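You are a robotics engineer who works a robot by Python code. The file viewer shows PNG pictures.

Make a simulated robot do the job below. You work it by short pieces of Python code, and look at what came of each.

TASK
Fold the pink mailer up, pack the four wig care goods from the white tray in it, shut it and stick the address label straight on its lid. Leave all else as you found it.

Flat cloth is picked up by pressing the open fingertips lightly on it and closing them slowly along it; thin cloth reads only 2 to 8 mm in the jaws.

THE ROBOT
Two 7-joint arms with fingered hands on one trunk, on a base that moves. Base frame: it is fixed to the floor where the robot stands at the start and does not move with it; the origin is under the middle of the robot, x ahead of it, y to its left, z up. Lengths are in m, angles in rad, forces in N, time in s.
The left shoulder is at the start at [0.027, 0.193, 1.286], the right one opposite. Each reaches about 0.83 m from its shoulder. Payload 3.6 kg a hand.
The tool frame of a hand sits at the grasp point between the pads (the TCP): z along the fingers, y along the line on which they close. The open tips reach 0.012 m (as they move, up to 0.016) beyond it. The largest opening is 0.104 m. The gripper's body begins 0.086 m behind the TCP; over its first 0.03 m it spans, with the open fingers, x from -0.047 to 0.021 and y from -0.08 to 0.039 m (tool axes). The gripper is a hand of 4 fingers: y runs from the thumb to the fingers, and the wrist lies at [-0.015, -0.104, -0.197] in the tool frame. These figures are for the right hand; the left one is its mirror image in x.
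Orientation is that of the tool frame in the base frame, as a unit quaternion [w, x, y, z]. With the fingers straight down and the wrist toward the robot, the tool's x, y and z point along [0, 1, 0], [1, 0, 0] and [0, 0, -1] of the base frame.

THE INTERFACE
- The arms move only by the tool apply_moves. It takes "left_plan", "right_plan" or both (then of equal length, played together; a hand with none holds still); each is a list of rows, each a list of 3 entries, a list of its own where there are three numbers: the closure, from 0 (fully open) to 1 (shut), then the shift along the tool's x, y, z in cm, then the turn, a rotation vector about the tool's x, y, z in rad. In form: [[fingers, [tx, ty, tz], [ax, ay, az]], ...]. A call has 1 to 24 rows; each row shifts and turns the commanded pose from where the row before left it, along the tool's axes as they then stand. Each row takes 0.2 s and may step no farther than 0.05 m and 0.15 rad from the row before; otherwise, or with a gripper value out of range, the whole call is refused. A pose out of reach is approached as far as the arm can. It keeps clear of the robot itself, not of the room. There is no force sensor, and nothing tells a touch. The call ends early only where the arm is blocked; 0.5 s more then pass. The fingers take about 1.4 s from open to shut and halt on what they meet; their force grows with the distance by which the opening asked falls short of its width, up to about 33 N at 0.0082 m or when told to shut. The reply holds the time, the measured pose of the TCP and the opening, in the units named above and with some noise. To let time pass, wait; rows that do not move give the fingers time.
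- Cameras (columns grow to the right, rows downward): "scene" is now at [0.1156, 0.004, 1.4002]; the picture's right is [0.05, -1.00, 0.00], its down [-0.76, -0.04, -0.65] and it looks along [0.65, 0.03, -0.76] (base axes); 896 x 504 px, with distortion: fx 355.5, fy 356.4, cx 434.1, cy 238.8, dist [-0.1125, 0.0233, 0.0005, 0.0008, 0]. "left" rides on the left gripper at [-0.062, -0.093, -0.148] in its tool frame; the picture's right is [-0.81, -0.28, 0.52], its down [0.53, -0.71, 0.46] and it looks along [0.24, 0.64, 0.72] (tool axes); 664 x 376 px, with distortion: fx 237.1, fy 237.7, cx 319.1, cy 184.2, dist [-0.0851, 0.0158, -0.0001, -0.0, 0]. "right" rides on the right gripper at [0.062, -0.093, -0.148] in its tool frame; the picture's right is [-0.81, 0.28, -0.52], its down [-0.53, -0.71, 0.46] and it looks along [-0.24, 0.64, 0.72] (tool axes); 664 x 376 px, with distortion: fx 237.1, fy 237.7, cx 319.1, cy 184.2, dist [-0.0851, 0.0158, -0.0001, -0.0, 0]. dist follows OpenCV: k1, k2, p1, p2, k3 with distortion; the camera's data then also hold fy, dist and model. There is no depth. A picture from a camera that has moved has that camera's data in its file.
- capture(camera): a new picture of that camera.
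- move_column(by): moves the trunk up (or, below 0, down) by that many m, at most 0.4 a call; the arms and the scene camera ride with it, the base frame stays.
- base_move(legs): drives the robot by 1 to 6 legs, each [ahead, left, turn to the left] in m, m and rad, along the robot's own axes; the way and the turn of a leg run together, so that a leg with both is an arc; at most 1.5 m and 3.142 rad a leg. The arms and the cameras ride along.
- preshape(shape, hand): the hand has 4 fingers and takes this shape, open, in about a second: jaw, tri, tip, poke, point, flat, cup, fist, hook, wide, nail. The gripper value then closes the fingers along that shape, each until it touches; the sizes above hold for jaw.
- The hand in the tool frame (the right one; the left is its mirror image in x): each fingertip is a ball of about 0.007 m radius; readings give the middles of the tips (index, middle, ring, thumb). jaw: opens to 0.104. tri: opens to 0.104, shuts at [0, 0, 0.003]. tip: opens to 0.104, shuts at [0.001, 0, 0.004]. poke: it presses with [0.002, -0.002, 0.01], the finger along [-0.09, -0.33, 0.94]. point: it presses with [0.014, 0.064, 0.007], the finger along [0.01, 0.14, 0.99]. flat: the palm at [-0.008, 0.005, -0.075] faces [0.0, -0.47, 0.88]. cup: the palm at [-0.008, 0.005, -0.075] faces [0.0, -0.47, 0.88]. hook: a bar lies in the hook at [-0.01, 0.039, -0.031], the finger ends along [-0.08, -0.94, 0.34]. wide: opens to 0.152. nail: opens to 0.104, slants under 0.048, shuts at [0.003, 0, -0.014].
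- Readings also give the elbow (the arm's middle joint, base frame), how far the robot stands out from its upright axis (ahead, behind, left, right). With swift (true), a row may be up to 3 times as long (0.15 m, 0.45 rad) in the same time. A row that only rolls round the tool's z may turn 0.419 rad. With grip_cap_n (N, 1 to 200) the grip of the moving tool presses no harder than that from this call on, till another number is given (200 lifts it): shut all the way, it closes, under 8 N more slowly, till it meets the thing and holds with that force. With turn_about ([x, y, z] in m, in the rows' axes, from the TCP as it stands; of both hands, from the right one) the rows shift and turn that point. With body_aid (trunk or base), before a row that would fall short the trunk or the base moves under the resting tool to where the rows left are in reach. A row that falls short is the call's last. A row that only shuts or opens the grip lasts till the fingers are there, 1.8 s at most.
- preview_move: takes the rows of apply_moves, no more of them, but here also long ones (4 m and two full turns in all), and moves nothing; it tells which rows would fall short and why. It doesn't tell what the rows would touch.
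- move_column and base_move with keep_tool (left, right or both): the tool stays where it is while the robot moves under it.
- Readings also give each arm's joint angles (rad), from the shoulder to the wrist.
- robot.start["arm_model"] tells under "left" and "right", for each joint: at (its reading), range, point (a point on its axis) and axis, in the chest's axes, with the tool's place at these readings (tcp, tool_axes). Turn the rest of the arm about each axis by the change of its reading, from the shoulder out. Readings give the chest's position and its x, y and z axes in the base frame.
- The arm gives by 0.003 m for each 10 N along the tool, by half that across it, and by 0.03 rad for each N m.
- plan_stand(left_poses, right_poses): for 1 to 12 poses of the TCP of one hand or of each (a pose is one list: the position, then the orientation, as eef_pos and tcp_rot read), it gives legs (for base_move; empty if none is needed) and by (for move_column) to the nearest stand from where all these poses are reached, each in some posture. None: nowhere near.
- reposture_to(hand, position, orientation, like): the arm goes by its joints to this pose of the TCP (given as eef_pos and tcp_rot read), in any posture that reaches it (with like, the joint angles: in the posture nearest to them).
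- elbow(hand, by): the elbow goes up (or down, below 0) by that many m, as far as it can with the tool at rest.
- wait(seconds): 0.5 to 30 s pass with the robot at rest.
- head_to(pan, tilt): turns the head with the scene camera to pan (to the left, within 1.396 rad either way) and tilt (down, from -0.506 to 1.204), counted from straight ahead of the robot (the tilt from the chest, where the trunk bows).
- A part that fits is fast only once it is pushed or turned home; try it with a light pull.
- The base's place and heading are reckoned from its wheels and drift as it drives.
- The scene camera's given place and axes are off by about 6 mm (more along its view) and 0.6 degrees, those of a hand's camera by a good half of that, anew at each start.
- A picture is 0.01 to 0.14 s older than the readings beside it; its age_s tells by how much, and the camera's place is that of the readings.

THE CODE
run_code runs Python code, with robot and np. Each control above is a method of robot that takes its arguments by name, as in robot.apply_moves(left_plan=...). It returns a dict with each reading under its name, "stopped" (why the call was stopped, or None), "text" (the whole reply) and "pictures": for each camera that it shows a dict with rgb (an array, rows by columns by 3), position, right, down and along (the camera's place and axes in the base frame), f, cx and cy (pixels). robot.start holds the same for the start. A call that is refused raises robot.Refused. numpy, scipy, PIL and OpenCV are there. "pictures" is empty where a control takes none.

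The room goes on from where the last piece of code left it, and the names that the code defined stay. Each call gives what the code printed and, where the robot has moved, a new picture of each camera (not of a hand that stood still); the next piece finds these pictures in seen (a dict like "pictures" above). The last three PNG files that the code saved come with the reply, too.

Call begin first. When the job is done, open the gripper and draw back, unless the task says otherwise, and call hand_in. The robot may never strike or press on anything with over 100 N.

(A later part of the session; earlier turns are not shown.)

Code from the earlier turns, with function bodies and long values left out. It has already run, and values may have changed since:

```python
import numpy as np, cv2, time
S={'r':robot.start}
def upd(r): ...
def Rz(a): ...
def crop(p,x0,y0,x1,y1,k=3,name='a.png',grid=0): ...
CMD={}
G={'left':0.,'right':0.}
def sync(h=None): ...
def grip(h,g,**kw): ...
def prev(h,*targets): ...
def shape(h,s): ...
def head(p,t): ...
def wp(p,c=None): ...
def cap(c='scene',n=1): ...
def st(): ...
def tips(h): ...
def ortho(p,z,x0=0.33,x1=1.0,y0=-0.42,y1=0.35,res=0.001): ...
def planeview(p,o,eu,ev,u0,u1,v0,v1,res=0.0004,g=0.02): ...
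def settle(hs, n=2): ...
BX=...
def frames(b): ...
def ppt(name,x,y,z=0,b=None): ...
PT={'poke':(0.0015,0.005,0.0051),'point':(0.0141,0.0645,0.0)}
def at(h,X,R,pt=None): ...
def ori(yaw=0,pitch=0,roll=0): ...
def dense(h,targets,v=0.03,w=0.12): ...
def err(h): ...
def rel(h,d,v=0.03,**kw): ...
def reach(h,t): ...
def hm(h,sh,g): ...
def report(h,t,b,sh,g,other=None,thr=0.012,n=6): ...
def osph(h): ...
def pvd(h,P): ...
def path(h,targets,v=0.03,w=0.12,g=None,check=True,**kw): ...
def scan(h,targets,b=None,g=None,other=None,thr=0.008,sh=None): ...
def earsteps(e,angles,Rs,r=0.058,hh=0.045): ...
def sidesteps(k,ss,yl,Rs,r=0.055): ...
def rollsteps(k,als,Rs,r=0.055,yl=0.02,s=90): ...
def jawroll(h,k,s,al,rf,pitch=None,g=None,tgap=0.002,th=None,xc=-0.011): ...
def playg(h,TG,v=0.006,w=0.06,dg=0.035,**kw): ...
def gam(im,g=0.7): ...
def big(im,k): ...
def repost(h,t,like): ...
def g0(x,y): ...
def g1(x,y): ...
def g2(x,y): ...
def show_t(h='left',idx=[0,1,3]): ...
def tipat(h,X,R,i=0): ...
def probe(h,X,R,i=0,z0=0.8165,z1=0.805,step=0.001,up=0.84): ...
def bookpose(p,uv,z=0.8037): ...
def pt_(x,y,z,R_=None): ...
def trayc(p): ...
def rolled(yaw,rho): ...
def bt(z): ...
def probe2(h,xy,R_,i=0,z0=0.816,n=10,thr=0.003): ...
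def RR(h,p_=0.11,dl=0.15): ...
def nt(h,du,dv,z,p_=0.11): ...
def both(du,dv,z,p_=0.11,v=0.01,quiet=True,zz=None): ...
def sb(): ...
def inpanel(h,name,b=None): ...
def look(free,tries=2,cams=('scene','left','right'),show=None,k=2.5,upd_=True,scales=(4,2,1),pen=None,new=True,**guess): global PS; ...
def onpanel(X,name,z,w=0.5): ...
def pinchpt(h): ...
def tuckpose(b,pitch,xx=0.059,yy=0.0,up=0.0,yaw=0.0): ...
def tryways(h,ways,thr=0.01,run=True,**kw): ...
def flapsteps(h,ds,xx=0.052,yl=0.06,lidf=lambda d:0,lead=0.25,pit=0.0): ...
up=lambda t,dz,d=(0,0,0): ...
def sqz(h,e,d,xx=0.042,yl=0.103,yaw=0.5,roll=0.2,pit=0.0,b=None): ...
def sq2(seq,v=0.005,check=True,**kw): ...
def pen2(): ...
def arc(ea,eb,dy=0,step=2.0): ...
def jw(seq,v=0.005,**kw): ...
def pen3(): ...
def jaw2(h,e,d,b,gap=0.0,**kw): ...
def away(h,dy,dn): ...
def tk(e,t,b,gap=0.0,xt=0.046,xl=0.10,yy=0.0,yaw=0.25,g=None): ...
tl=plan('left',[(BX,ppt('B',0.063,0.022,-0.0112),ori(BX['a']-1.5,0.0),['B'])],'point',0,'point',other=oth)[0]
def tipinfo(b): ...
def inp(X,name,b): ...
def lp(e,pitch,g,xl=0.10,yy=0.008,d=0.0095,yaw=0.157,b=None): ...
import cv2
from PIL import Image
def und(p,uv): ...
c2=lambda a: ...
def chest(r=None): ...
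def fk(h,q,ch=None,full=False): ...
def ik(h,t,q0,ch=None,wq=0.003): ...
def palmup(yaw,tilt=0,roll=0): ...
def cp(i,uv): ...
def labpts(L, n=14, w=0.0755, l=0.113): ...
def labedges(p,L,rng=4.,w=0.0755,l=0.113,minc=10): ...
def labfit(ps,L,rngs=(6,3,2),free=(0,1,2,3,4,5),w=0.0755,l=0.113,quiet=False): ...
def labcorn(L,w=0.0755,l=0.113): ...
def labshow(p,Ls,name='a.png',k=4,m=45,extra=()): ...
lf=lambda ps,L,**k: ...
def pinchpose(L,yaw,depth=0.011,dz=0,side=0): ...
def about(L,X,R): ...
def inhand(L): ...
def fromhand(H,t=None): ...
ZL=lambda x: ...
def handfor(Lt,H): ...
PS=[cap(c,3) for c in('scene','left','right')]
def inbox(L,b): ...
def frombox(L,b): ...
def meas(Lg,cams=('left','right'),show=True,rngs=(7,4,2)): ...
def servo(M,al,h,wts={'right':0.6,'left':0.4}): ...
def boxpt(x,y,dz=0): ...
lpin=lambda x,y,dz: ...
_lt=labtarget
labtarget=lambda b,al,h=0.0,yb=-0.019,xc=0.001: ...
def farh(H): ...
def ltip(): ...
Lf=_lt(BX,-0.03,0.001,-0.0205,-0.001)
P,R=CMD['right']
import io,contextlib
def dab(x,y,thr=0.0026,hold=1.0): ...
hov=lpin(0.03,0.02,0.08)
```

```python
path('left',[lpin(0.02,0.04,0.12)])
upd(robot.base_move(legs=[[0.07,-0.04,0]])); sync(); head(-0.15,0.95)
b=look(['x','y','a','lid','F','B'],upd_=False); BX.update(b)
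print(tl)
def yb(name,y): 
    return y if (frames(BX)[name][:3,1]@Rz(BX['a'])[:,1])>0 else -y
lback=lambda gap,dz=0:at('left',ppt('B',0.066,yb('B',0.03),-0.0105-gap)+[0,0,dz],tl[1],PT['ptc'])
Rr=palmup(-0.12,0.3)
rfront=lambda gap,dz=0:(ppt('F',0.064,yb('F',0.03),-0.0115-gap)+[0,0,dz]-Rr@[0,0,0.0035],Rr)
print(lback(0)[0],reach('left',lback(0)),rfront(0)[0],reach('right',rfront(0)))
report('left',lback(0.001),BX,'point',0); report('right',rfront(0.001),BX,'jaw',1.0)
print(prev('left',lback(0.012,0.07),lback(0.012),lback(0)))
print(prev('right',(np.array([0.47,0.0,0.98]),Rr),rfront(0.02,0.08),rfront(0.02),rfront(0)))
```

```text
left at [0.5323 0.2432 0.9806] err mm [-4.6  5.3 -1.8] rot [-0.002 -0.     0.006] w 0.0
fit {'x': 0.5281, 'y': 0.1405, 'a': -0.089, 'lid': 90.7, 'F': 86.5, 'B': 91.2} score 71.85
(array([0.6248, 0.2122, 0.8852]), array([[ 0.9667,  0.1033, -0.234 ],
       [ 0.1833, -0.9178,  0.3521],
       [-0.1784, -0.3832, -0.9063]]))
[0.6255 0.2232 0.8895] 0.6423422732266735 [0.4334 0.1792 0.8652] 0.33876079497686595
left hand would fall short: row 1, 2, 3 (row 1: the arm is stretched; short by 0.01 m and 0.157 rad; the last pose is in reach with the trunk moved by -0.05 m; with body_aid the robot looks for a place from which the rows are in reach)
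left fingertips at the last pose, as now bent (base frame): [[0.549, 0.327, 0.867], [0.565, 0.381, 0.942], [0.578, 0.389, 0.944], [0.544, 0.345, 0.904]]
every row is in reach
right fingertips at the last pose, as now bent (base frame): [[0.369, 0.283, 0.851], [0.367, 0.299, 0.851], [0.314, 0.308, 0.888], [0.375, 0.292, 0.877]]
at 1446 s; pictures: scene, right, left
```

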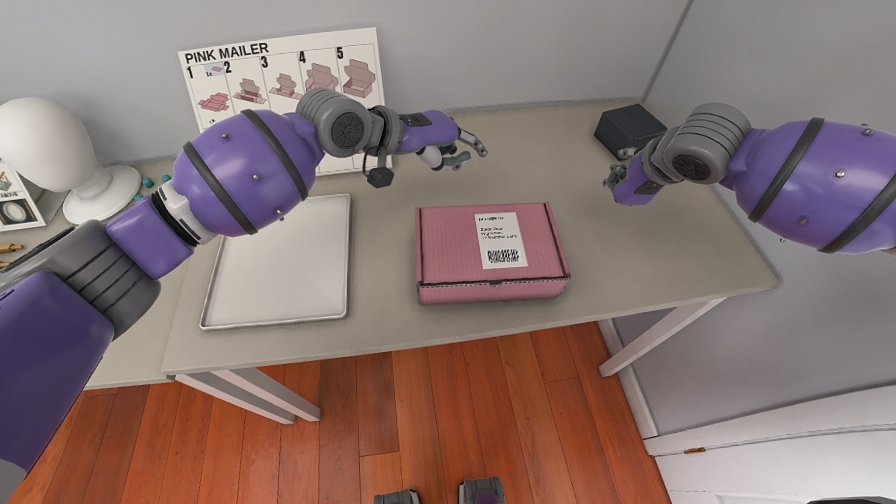

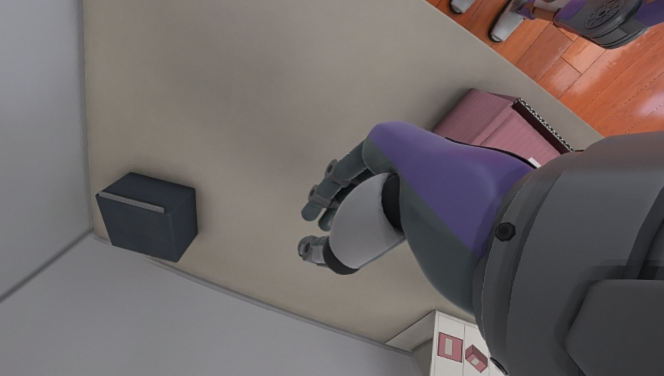

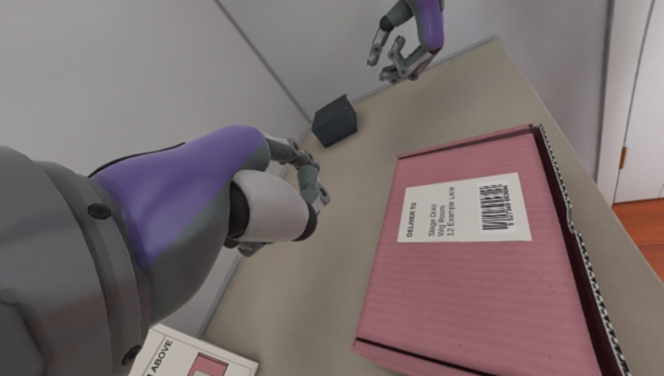

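```python
Rk=ori(-1.15,-0.05,0)
lback=lambda gap,dz=0:at('left',ppt('B',0.068,yb('B',0.03),-0.0105-gap)+[0,0,dz],Rk,PT['ptc'])
print(lback(0)[0],reach('left',lback(0)))
print(report('left',lback(0.001),BX,'point',0,thr=0.02)); print(report('right',rfront(0.001),BX,'jaw',1.0,thr=0.02))
print(prev('left',lback(0.012,0.07),lback(0.012),lback(0)))
```

```text
[0.6053 0.2261 0.8729] 0.5470704523129969
reach 0.55 itip-B:2 i-B:4 i-lid:5 ttip-lid:5 itip-lid:6 mtip-lid:10
reach 0.34 ttip-F:-0 itip-F:2 mtip-F:3 ttip-tuck:6 rtip-F:6 itip-tuck:8
every row is in reach
left fingertips at the last pose, as now bent (base frame): [[0.549, 0.327, 0.868], [0.525, 0.393, 0.93], [0.535, 0.405, 0.934], [0.527, 0.347, 0.897]]
at 1446 s; pictures: scene
```

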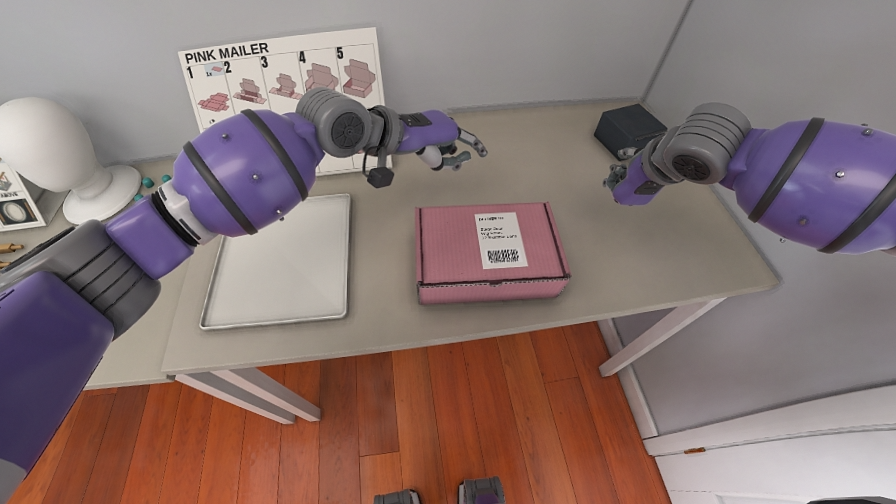

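```python
Rr=palmup(-0.05,0.15)
path('left',[lback(0.012,0.07),lback(0.012)],v=0.02); settle(['left'],2)
e_=CMD['left'][0]-lback(0.012)[0]; t=lback(0.001); path('left',[(t[0]+e_,t[1])],v=0.004)
grip('right',1.0)
path('right',[(np.array([0.46,0.02,0.975]),Rr),rfront(0.025,0.08),rfront(0.02)],v=0.02); settle(['right'],2)
eR=CMD['right'][0]-rfront(0.02)[0]
t=rfront(0.003); path('right',[(t[0]+eR,t[1])],v=0.005); st()
print(inp(tips('left')[0],'B',BX),[inp(x,'F',BX) for x in tips('right')])
b=look(['x','y','a','F'],upd_=False,show=1)
```

```text
left at [0.6168 0.2246 0.8707] err mm [-0.4 -0.5 -2.4] rot [0.001 0.001 0.   ] w 0.0
left at [0.6067 0.2263 0.8724] err mm [1.  0.8 1.7] rot [ 0.001 -0.001  0.001] w 0.0
right at [ 0.5901 -0.1002  0.9799] err mm [ 1.1 -1.3  0.3] rot [0. 0. 0.] w 0.0002
right PREVIEW right hand would fall short: row 7, 8, 9, 10, 11, 12, 13, 14, 15, 16, 17, 18, 19, 20, 21, 22 (row 7: joint 5 at its end (1 is at the shoulder); short by 0.006 m and 0.0 rad; another posture of the arm reaches the last pose; with body_aid the robot looks for a place from which the rows are in reach) | reach [0.38 0.36 0.35 0.33 0.31 0.3  0.28 0.27 0.26 0.25 0.25 0.25 0.25 0.25 0.25 0.26 0.26 0.27 0.29 0.3  0.32 0.34]
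Traceback (most recent call last):
  File "code249", line 5, in <module>
    path('right',[(np.array([0.46,0.02,0.975]),Rr),rfront(0.025,0.08),rfront(0.02)],v=0.02); settle(['right'],2)
    ~~~~^^^^^^^^^^^^^^^^^^^^^^^^^^^^^^^^^^^^^^^^^^^^^^^^^^^^^^^^^^^^^^^^^^^^^^^^^^^^^^^^^^^
Halt
at 1451 s; pictures: scene, right, left
```

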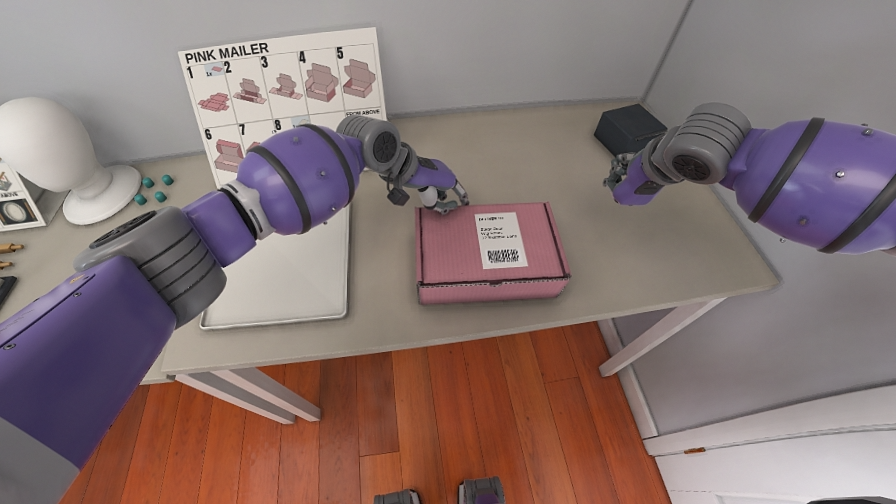

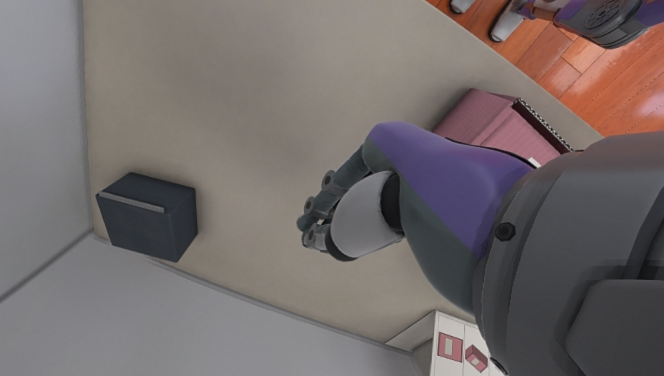

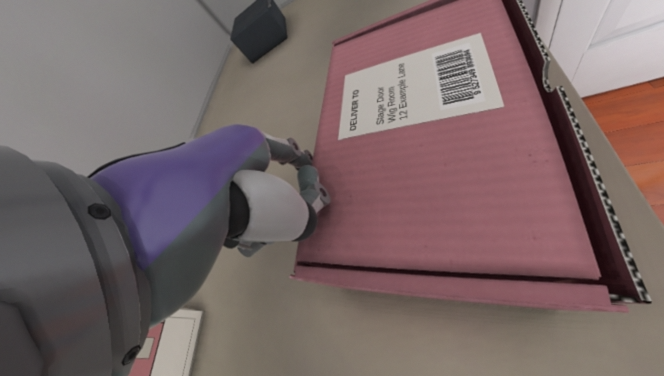

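```python
for yaw in (0.3,0.5):
    Rr=palmup(yaw,0.15)
    w=[(np.array([0.50,-0.12,0.92]),palmup(0.1,0.15)),(np.array([0.44,-0.09,0.875]),Rr),(np.array([0.395,-0.02,0.87]),Rr),rfront(0.028),rfront(0.0)]
    print(yaw,pvd('right',dense('right',w)),[round(reach('right',t),2) for t in w]); scan('right',w[:-1],g=1.0,sh='jaw')
    q,e=ik('right',w[-1],np.array(S['r']['right_joint angles'])); print(np.round(q,2),e)
```

```text
right PREVIEW right hand would fall short: row 16, 17 (row 16: the arm would meet the robot's body; short by 0.019 m and 0.0 rad; another posture of the arm reaches the last pose; with body_aid the robot looks for a place from which the rows are in reach) | reach [0.39 0.38 0.38 0.38 0.38 0.39 0.39 0.37 0.36 0.34 0.33 0.32 0.32 0.31 0.31 0.32 0.32 0.33]
0.3 False [0.38, 0.39, 0.34, 0.32, 0.33]
scan right n 34 reach 0.31..0.39 {}
[-0.31 -0.35  0.12  2.16 -2.81  0.94 -0.79] 0.05861923667087747
0.5 True [0.38, 0.41, 0.36, 0.32, 0.33]
scan right n 34 reach 0.32..0.41 {}
[-0.24  0.15 -0.14  2.17 -2.81  0.93 -0.37] 0.00025984157853452093
at 1451 s; pictures: scene
```

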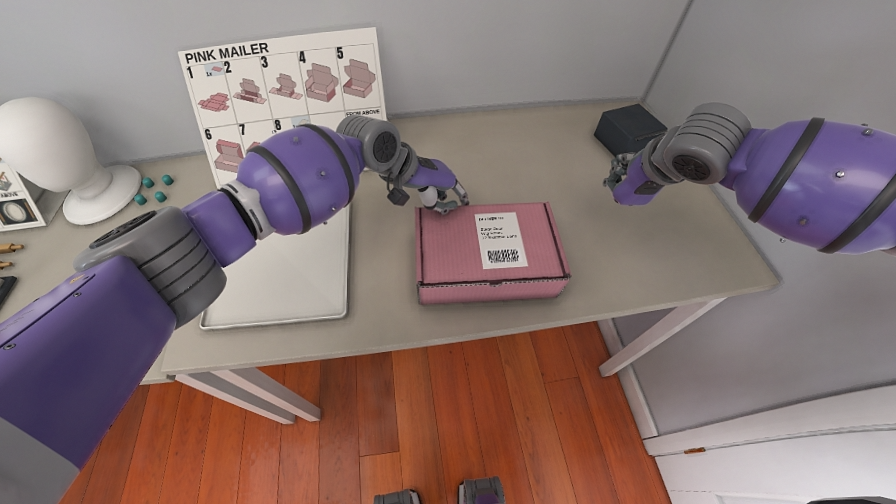

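```python
Rr=palmup(0.5,0.15)
path('right',w[:-1],v=0.025); settle(['right'],2)
eR=CMD['right'][0]-rfront(0.028)[0]
t=rfront(0.007); path('right',[(t[0]+eR,t[1])],v=0.006); st()
print(inp(tips('left')[0],'B',BX),[inp(x,'F',BX) for x in tips('right')])
b=look(['x','y','a','F'],upd_=False,show=1)
```

```text
right at [0.4079 0.1783 0.8617] err mm [ 2.1 -1.2 -1.3] rot [-0.004 -0.002 -0.001] w 0.0002
right at [0.427  0.1767 0.8636] err mm [-1.9  0.4  0.2] rot [ 0.005  0.003 -0.001] w 0.0002
left [0.6067 0.2259 0.871 ] y [ 0.41 -0.91 -0.05] z [-0.02  0.05 -1.  ] w 0.0 point q [1.272, 0.195, -1.337, 1.051, 1.292, -0.853, -0.422] elb [0.372 0.51  1.134]
right [0.427  0.1767 0.8636] y [-0.13 -0.07 -0.99] z [ 0.87  0.47 -0.15] w 0.0002 tri q [-0.251, 0.237, -0.194, 2.171, -2.838, 0.888, -0.264] elb [-0.013  0.02   1.004]
t 1463.4 stopped None out [0.587, 0.26, 0.299, 0.321]
[ 0.0666  0.0317 -0.0116] [array([ 0.0602, -0.022 , -0.0137]), array([ 0.0606, -0.0357, -0.0248]), array([ 0.0816, -0.012 , -0.0879]), array([ 0.0684, -0.0289, -0.0183])]
fit {'x': 0.5272, 'y': 0.1403, 'a': -0.0845, 'F': 87.8} score 90.91
a.png box (264, 0, 656, 329) k 2.5
at 1463 s; pictures: scene, right, a.png
```

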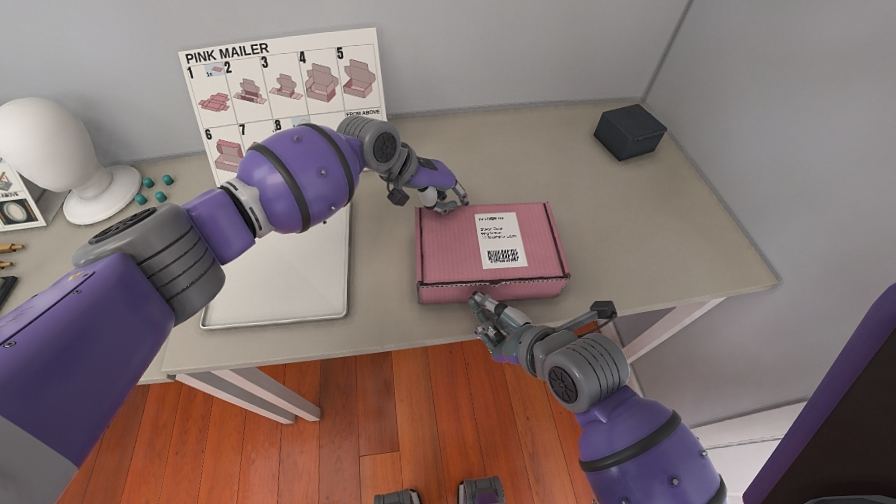

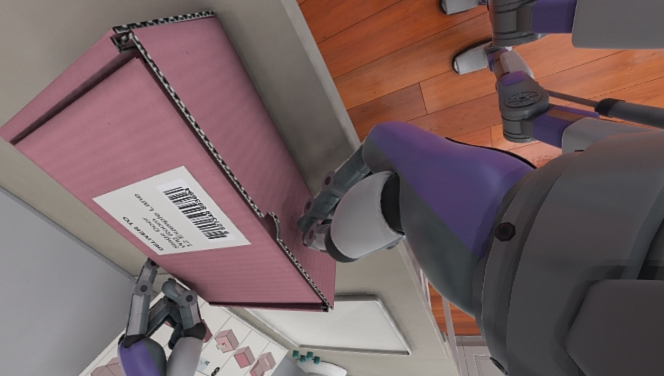

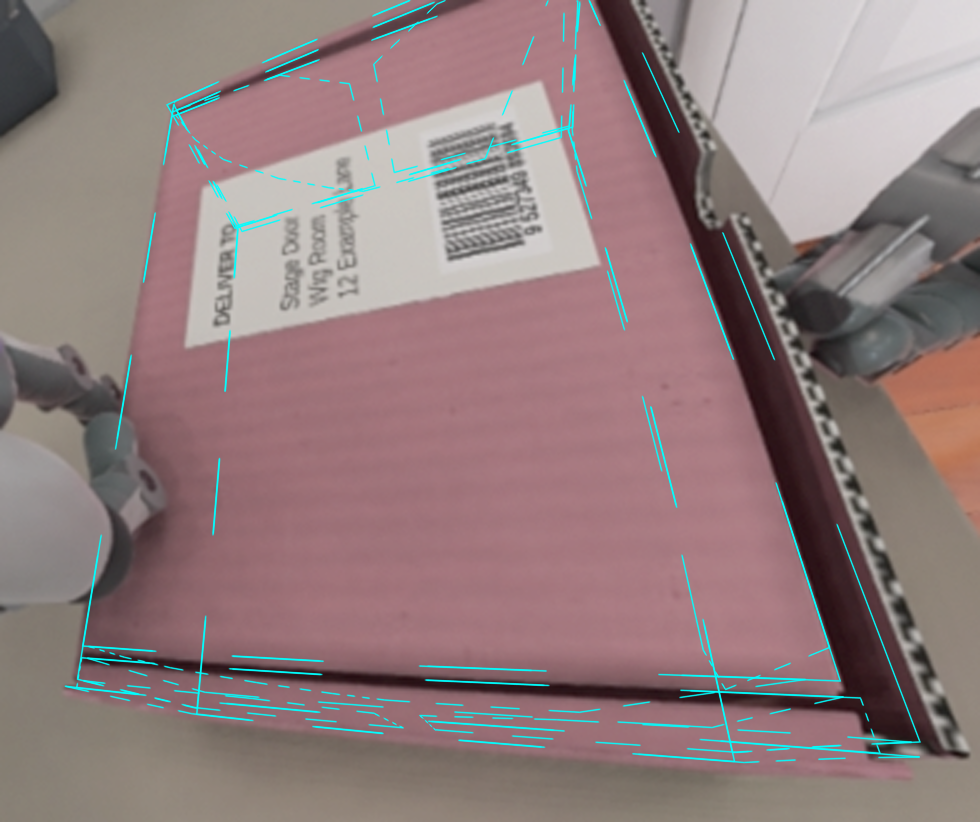

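```python
ex=Rz(BX['a'])[:,0]; eL0=err('left')@ex; eR0=err('right')@ex; pl0=cap('left',2)
for i in range(8):
    with contextlib.redirect_stdout(io.StringIO()): rel('right',ex*0.0015)
    a_,b_=(err('left')@ex-eL0)*1000,(err('right')@ex-eR0)*1000
    print(i,round(a_,1),round(b_,1),inp(tips('right')[0],'F',BX),S['r']['left_fingertips'][0])
    if a_>1.8: break
pl1=cap('left',2)
im=np.concatenate([cv2.resize(p['rgb'][170:340,520:664],None,fx=4,fy=4,interpolation=cv2.INTER_CUBIC) for p in(pl0,pl1)],1); Image.fromarray(im).save('a.png')
```

```text
0 -0.1 0.3 [ 0.0601 -0.0229 -0.0119] [-0.0134, 0.0618, 0.0]
1 0.0 -0.7 [ 0.06   -0.0237 -0.0115] [-0.0134, 0.0618, 0.0]
2 0.1 0.9 [ 0.059  -0.0224 -0.0084] [-0.0134, 0.0618, 0.0]
3 0.4 -0.4 [ 0.059  -0.0227 -0.0082] [-0.0142, 0.0639, -0.0009]
4 0.3 0.1 [ 0.0608 -0.0221 -0.0052] [-0.0128, 0.0633, -0.0003]
5 0.5 -0.3 [ 0.0615 -0.0227 -0.0041] [-0.0136, 0.0629, 0.0]
6 0.6 -0.4 [ 0.0606 -0.0224 -0.0027] [-0.0134, 0.0627, -0.001]
7 0.8 -0.6 [ 0.0605 -0.0238 -0.0014] [-0.0131, 0.0629, -0.0001]
at 1469 s; pictures: scene, right, left, a.png
```

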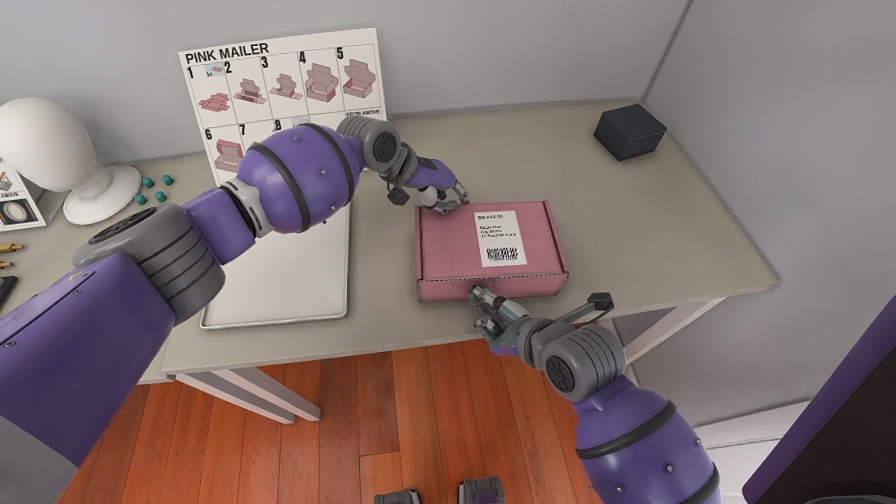

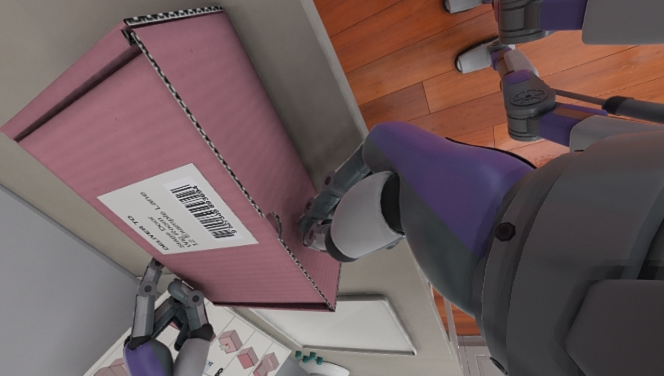

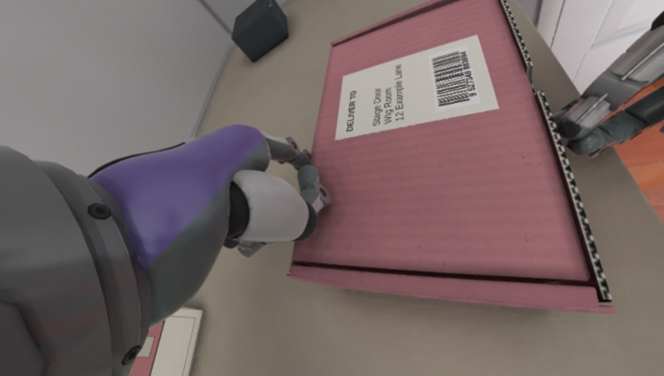

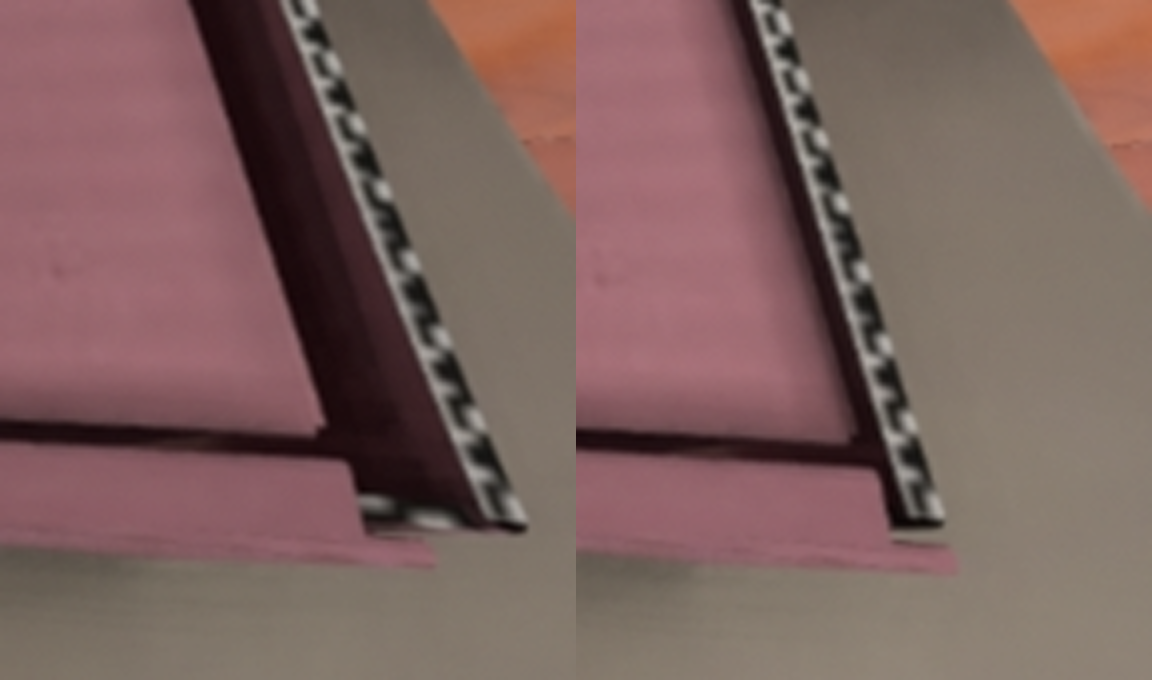

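```python
upd(robot.wait(seconds=30)); upd(robot.wait(seconds=15))
rel('right',-ex*0.008,v=0.001); rel('right',-ex*0.012,v=0.005); upd(robot.wait(seconds=3))
pl2=cap('left',2)
im=np.concatenate([cv2.resize(p['rgb'][170:340,520:664],None,fx=3,fy=3,interpolation=cv2.INTER_CUBIC) for p in(pl0,pl1,pl2)],1); Image.fromarray(im).save('a.png')
b=look(['x','y','a','F','lid','B'],upd_=False)
```

```text
right at [0.4313 0.1766 0.8635] err mm [-1.5  0.7  0.1] rot [ 0.007  0.002 -0.   ] w 0.0002
right at [0.4197 0.1792 0.8644] err mm [-1.2  2.2  1. ] rot [ 0.004  0.004 -0.   ] w 0.0002
fit {'x': 0.5296, 'y': 0.1446, 'a': -0.0797, 'F': 91.2, 'lid': 87.8, 'B': 91.6} score 83.31
at 1520 s; pictures: scene, right, left, a.png
```

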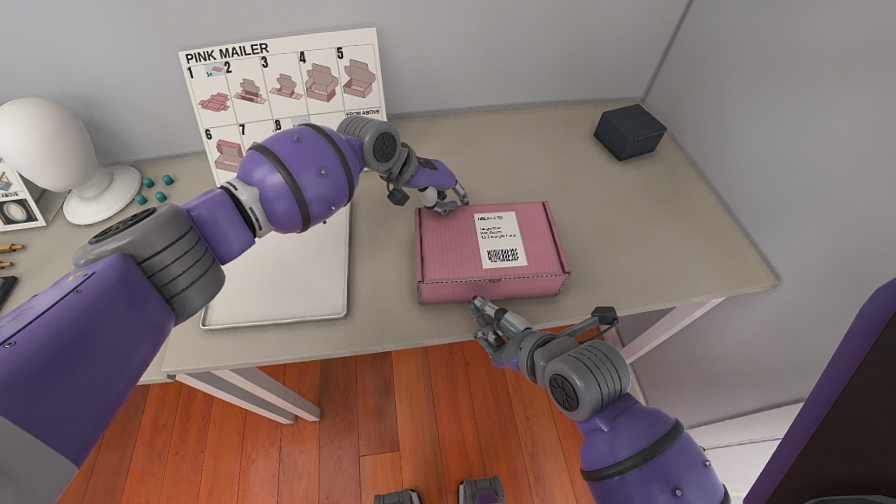

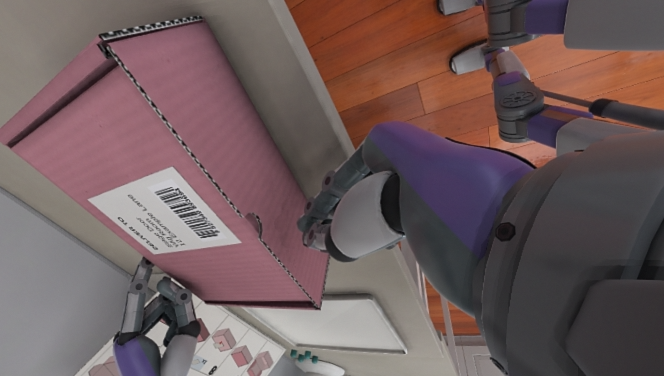

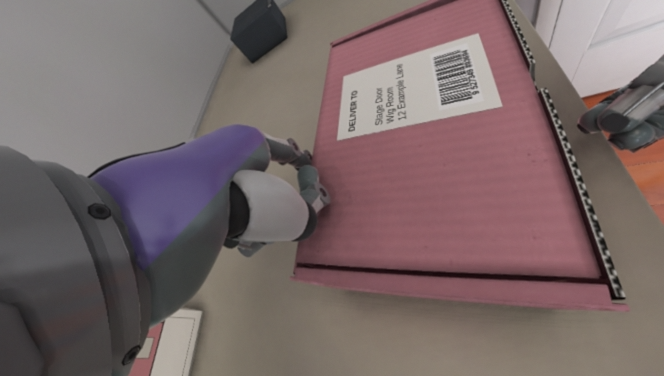

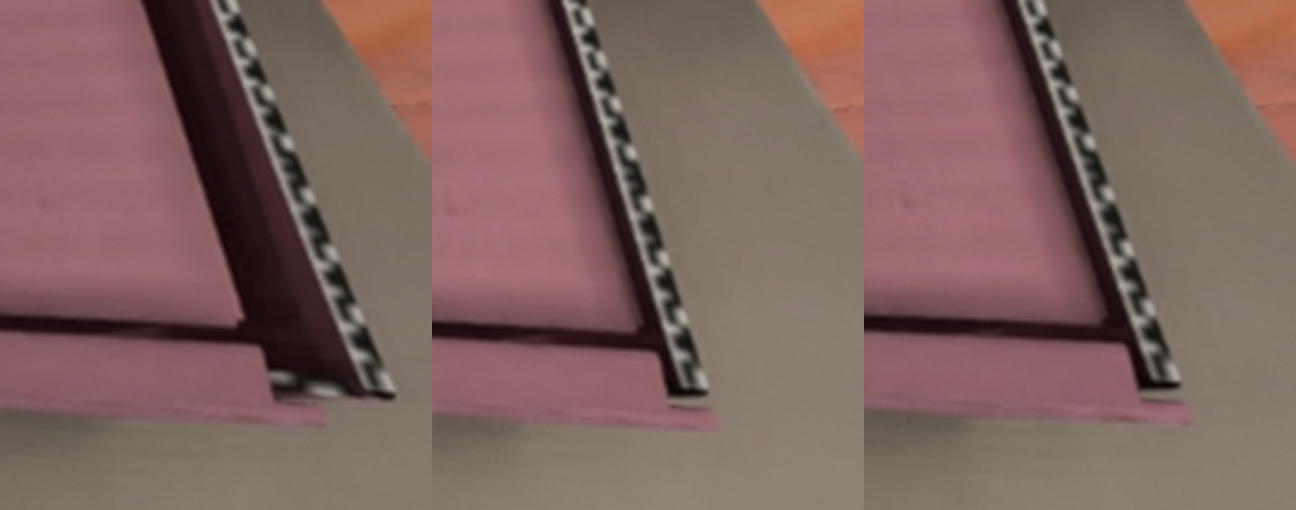

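```python
rel('left',ex*0.012,v=0.006); rel('left',[0,0,0.09],v=0.02)
path('right',[(np.array([0.395,-0.02,0.875]),Rr),(np.array([0.44,-0.09,0.885]),Rr),(np.array([0.52,-0.12,0.97]),palmup(0.15,0.2))],v=0.025)
path('left',[(np.array([0.58,0.33,1.02]),ori(-0.9,0.2,0))])
grip('right',0.0,grip_cap_n=200); shape('left','jaw'); G['left']=0; grip('left',0.0)
upd(robot.wait(seconds=10)); st()
b=look(['x','y','a','F','lid','B'],upd_=True)
M=meas(_lt(BX,-0.03,0.001,-0.021,0.0),cams=('left','scene'),rngs=(7,3,2),show=False)
crop(PS[0],390,175,600,330,5,'a.png')
im=planeview(PS[0],np.array([BX['x'],BX['y'],0.881]),-Rz(BX['a'])[:,1],-Rz(BX['a'])[:,0],-0.15,0.15,-0.1,0.1,res=0.0003,g=0.05); Image.fromarray(im).save('b.png')
```

```text
left at [0.6178 0.225  0.872 ] err mm [0.1 0.6 1.3] rot [ 0.001 -0.001 -0.002] w 0.0
left at [0.6194 0.2255 0.9608] err mm [1.7 1.  0.1] rot [ 0.003 -0.003 -0.002] w 0.0
right at [ 0.52   -0.1173  0.968 ] err mm [ 0.   2.7 -2. ] rot [0.008 0.005 0.   ] w 0.0002
left at [0.5794 0.3326 1.0201] err mm [-0.6  2.6  0.1] rot [0.005 0.004 0.002] w 0.0
right at [ 0.5202 -0.1173  0.9677] err mm [ 0.2  2.7 -2.3] rot [ 0.006  0.005 -0.002] w 0.097
left at [0.5797 0.3321 1.0201] err mm [-0.3  2.1  0.1] rot [0.005 0.004 0.002] w 0.097
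left [0.5797 0.3321 1.0201] y [ 0.61 -0.77  0.19] z [ 0.12 -0.15 -0.98] w 0.097 jaw q [1.271, 0.754, -1.154, 1.822, 1.145, -0.853, 0.08] elb [0.318 0.673 1.168]
right [ 0.5202 -0.1173  0.9677] y [-0.2  -0.02 -0.98] z [ 0.97  0.15 -0.2 ] w 0.097 tri q [-0.194, 1.014, 0.23, 2.004, -2.217, 0.845, 0.138] elb [ 0.064 -0.175  1.129]
t 1546.6 stopped None out [0.574, 0.26, 0.461, 0.533]
fit {'x': 0.5276, 'y': 0.1415, 'a': -0.0752, 'F': 92.5, 'lid': 93.2, 'B': 88.7} score 82.1
left box [ 0.5271  0.1424 -0.0748] ypr [ 0.008 -0.031 -0.007] centre [  1.5 -21.9] corners NR,NL,FL,FR mm [[-55.2, -60.4, -0.5], [-55.8, 15.6, -1.0], [58.2, 16.5, -0.8], [58.7, -59.5, -0.3]]
scene box [ 0.5276  0.1399 -0.0814] ypr [ 0.014 -0.031 -0.004] centre [  0.4 -20.4] corners NR,NL,FL,FR mm [[-56.0, -59.1, 0.3], [-57.0, 16.8, 0.0], [56.9, 18.4, 0.1], [57.9, -57.6, 0.4]]
at 1555 s; pictures: scene, right, left, a.png, b.png
```

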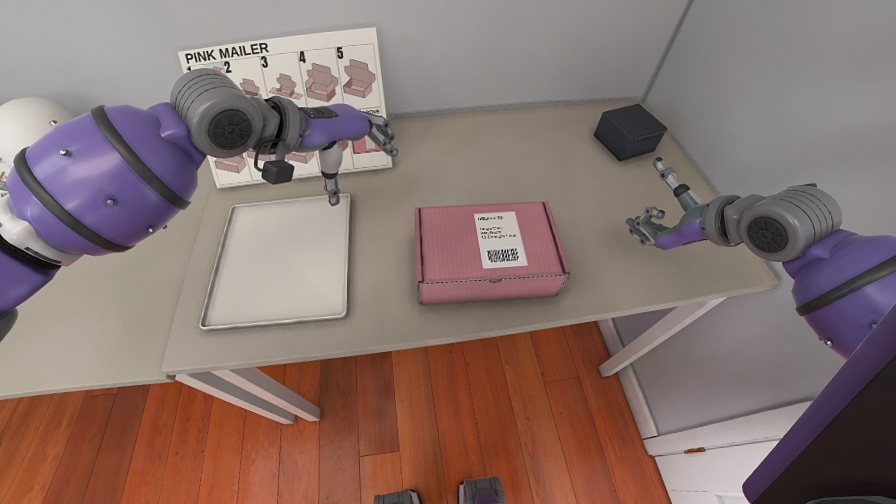

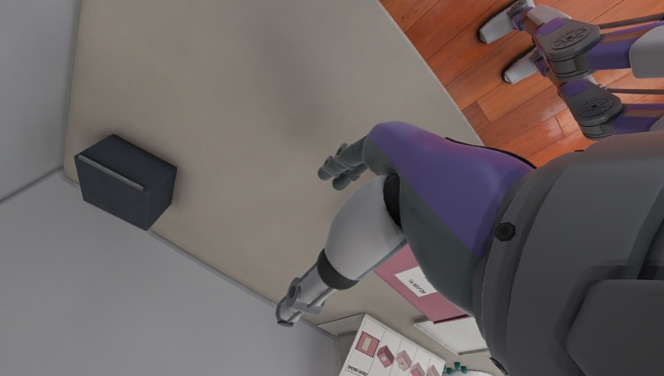

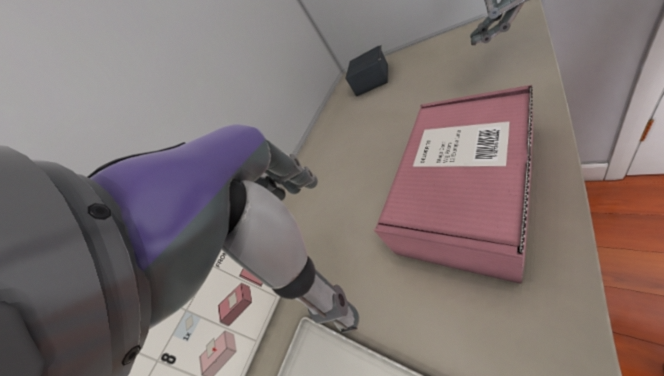

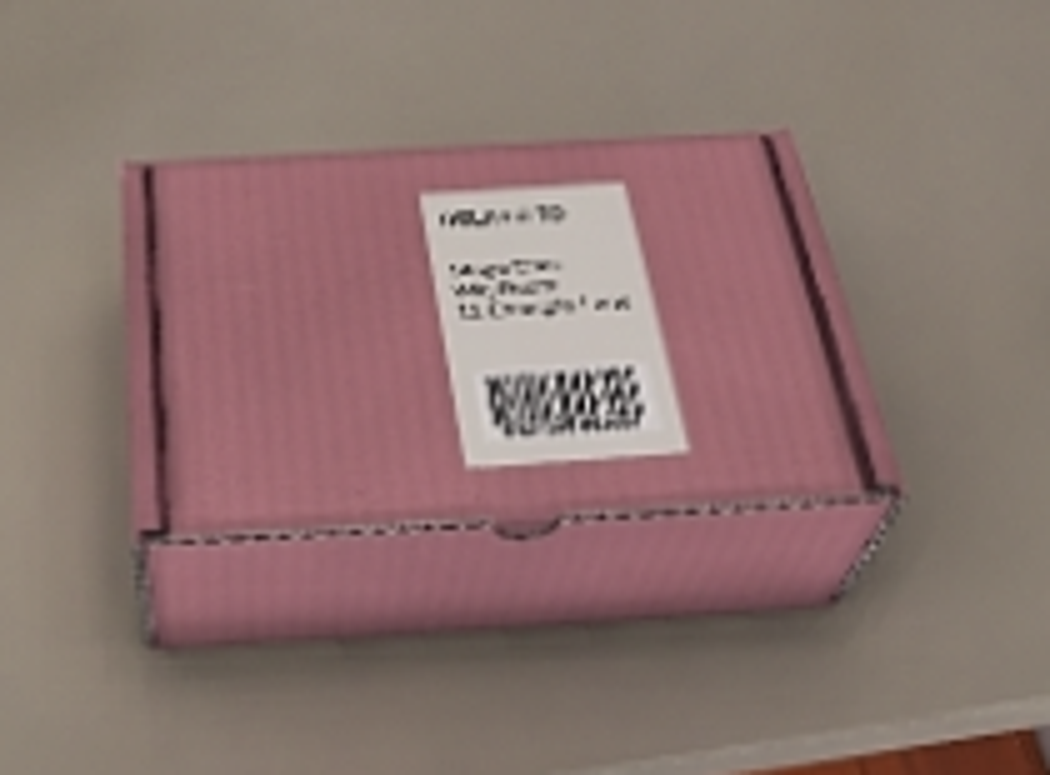

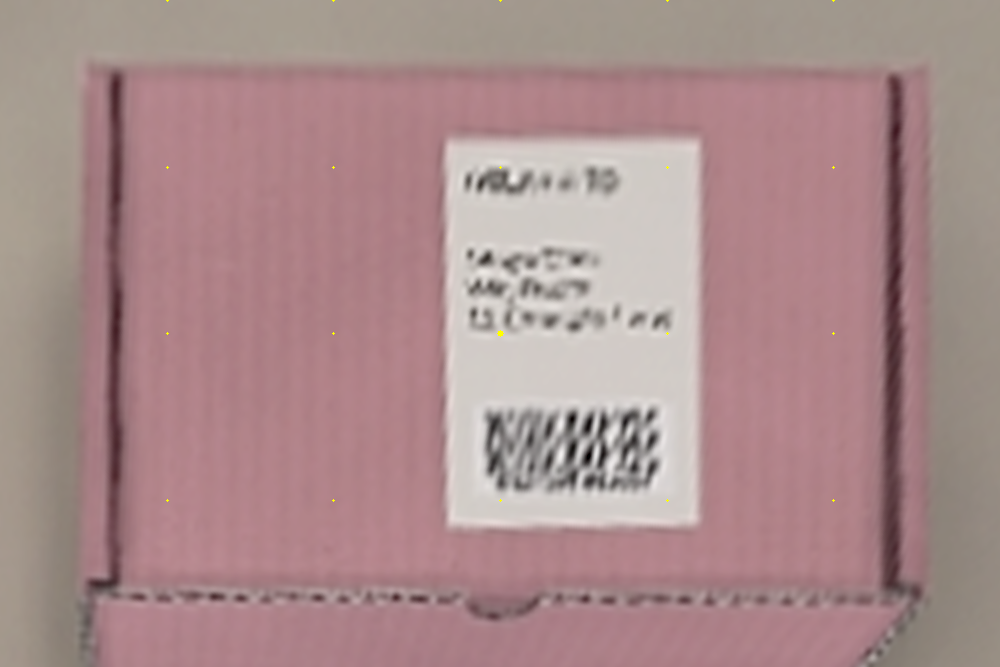

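```python
path('left',[(np.array([0.52,0.48,0.99]),ori(-0.3,0.3,0))])
upd(robot.base_move(legs=[[-0.15,0,0]])); sync()
head(0.15,0.75); p1=cap('scene',2)
p0=wp(robot.start['pictures']['scene'],'scene')
a=ortho(p0,0.81,0.3,1.1,-0.5,1.2,0.0015); c=ortho(p1,0.81,0.3,1.1,-0.5,1.2,0.0015)
a=a[0] if isinstance(a,tuple) else a; c=c[0] if isinstance(c,tuple) else c
Image.fromarray(np.concatenate([a,c],0).astype('uint8')).save('a.png'); Image.fromarray(robot.start['pictures']['scene']['rgb']).save('b.png'); st()
```

```text
left at [0.5174 0.4811 0.9908] err mm [-2.6  1.1  0.8] rot [-0.004 -0.001 -0.003] w 0.097
left [0.3678 0.4806 0.9903] y [ 0.91 -0.28  0.3 ] z [ 0.28 -0.09 -0.96] w 0.097 jaw q [0.777, 1.208, -0.937, 2.255, 0.36, -0.812, 0.977] elb [0.035 0.761 1.181]
right [ 0.3705 -0.1186  0.9696] y [-0.2  -0.02 -0.98] z [ 0.97  0.15 -0.2 ] w 0.097 tri q [-0.194, 1.014, 0.227, 2.002, -2.217, 0.845, 0.138] elb [-0.089 -0.177  1.129]
t 1563.3 stopped None out [0.516, 0.26, 0.548, 0.533]
at 1565 s; pictures: scene, right, left, a.png, b.png
```

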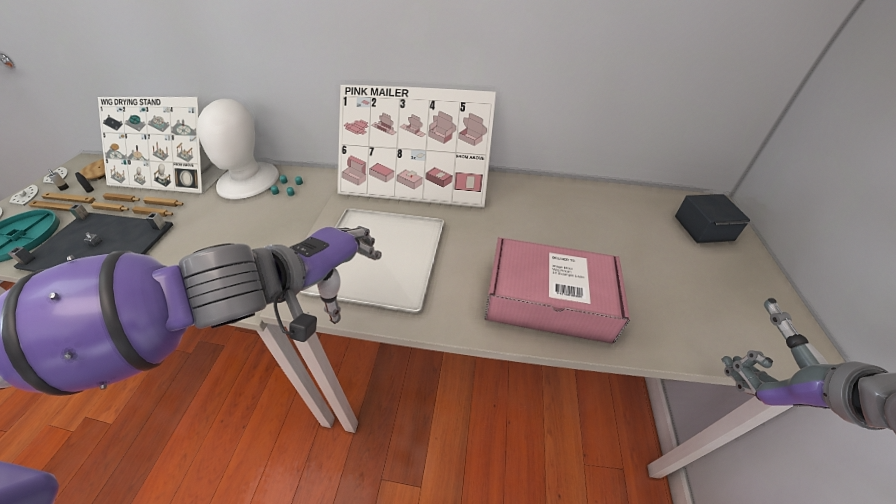

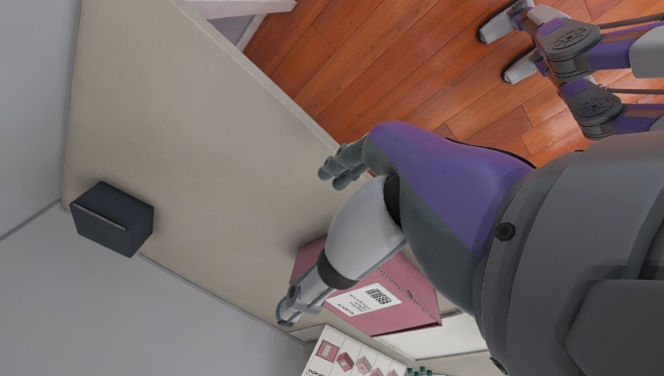

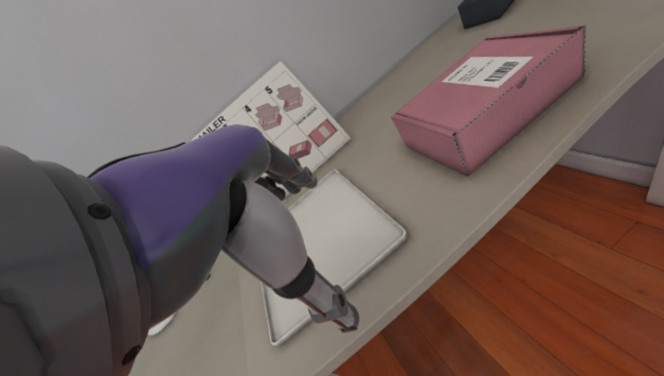

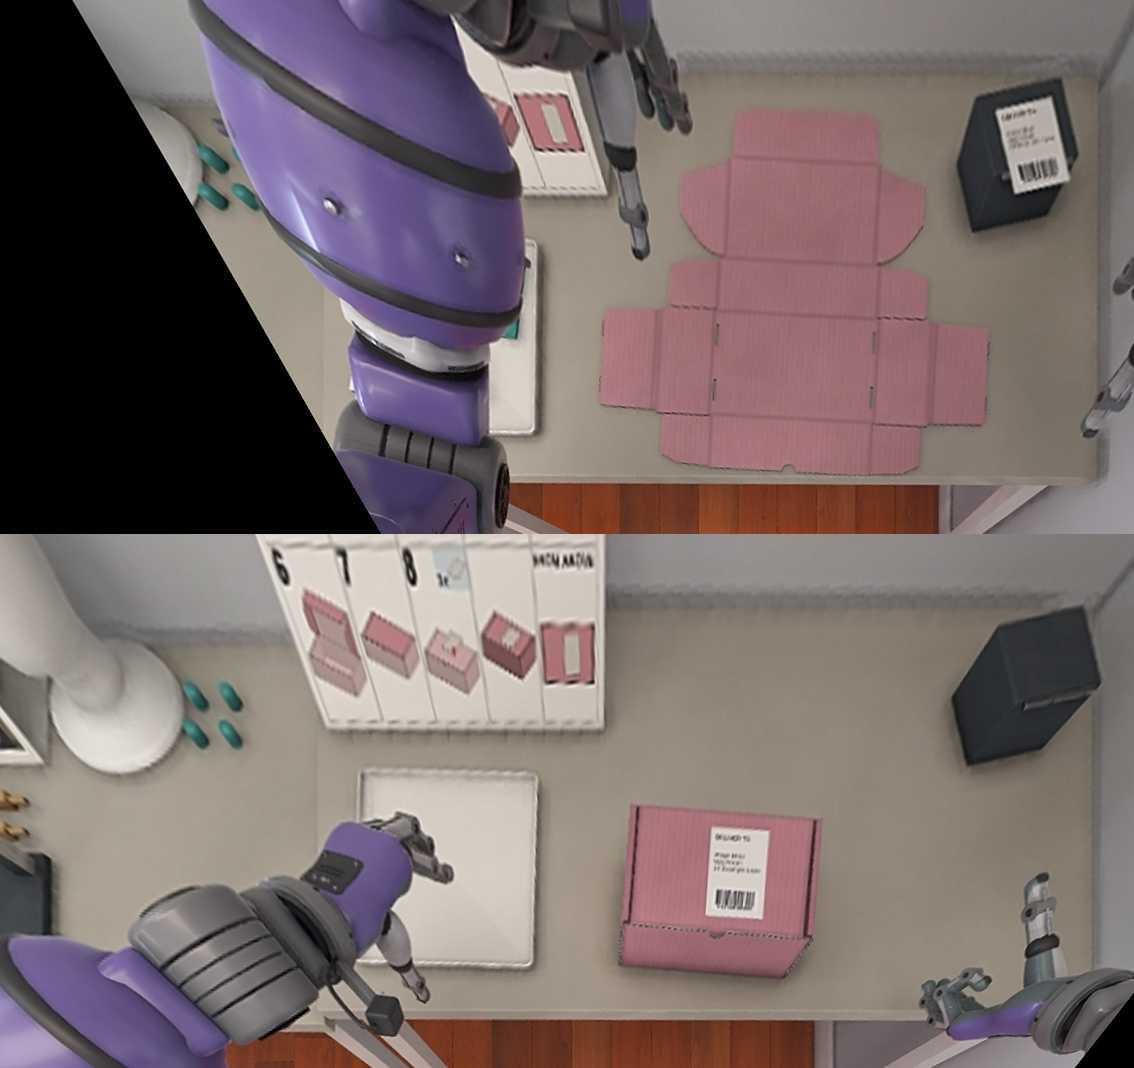

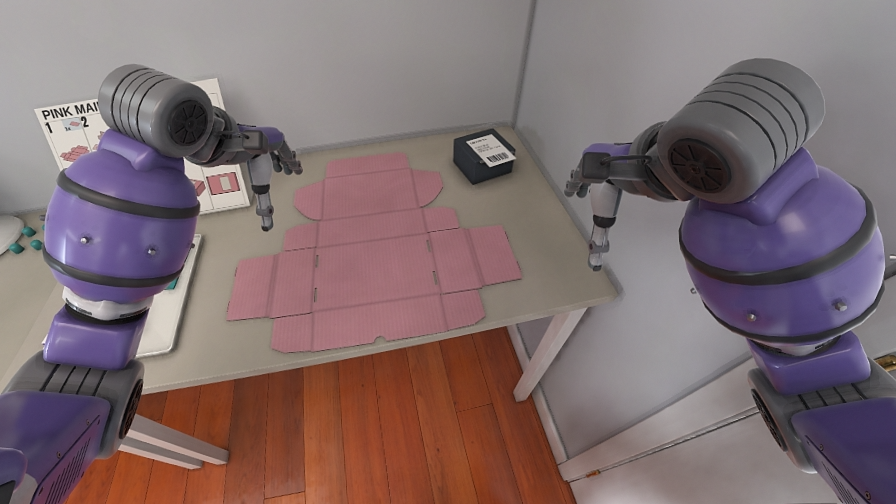

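Request:
hand_in()

```text
Handed in.
```

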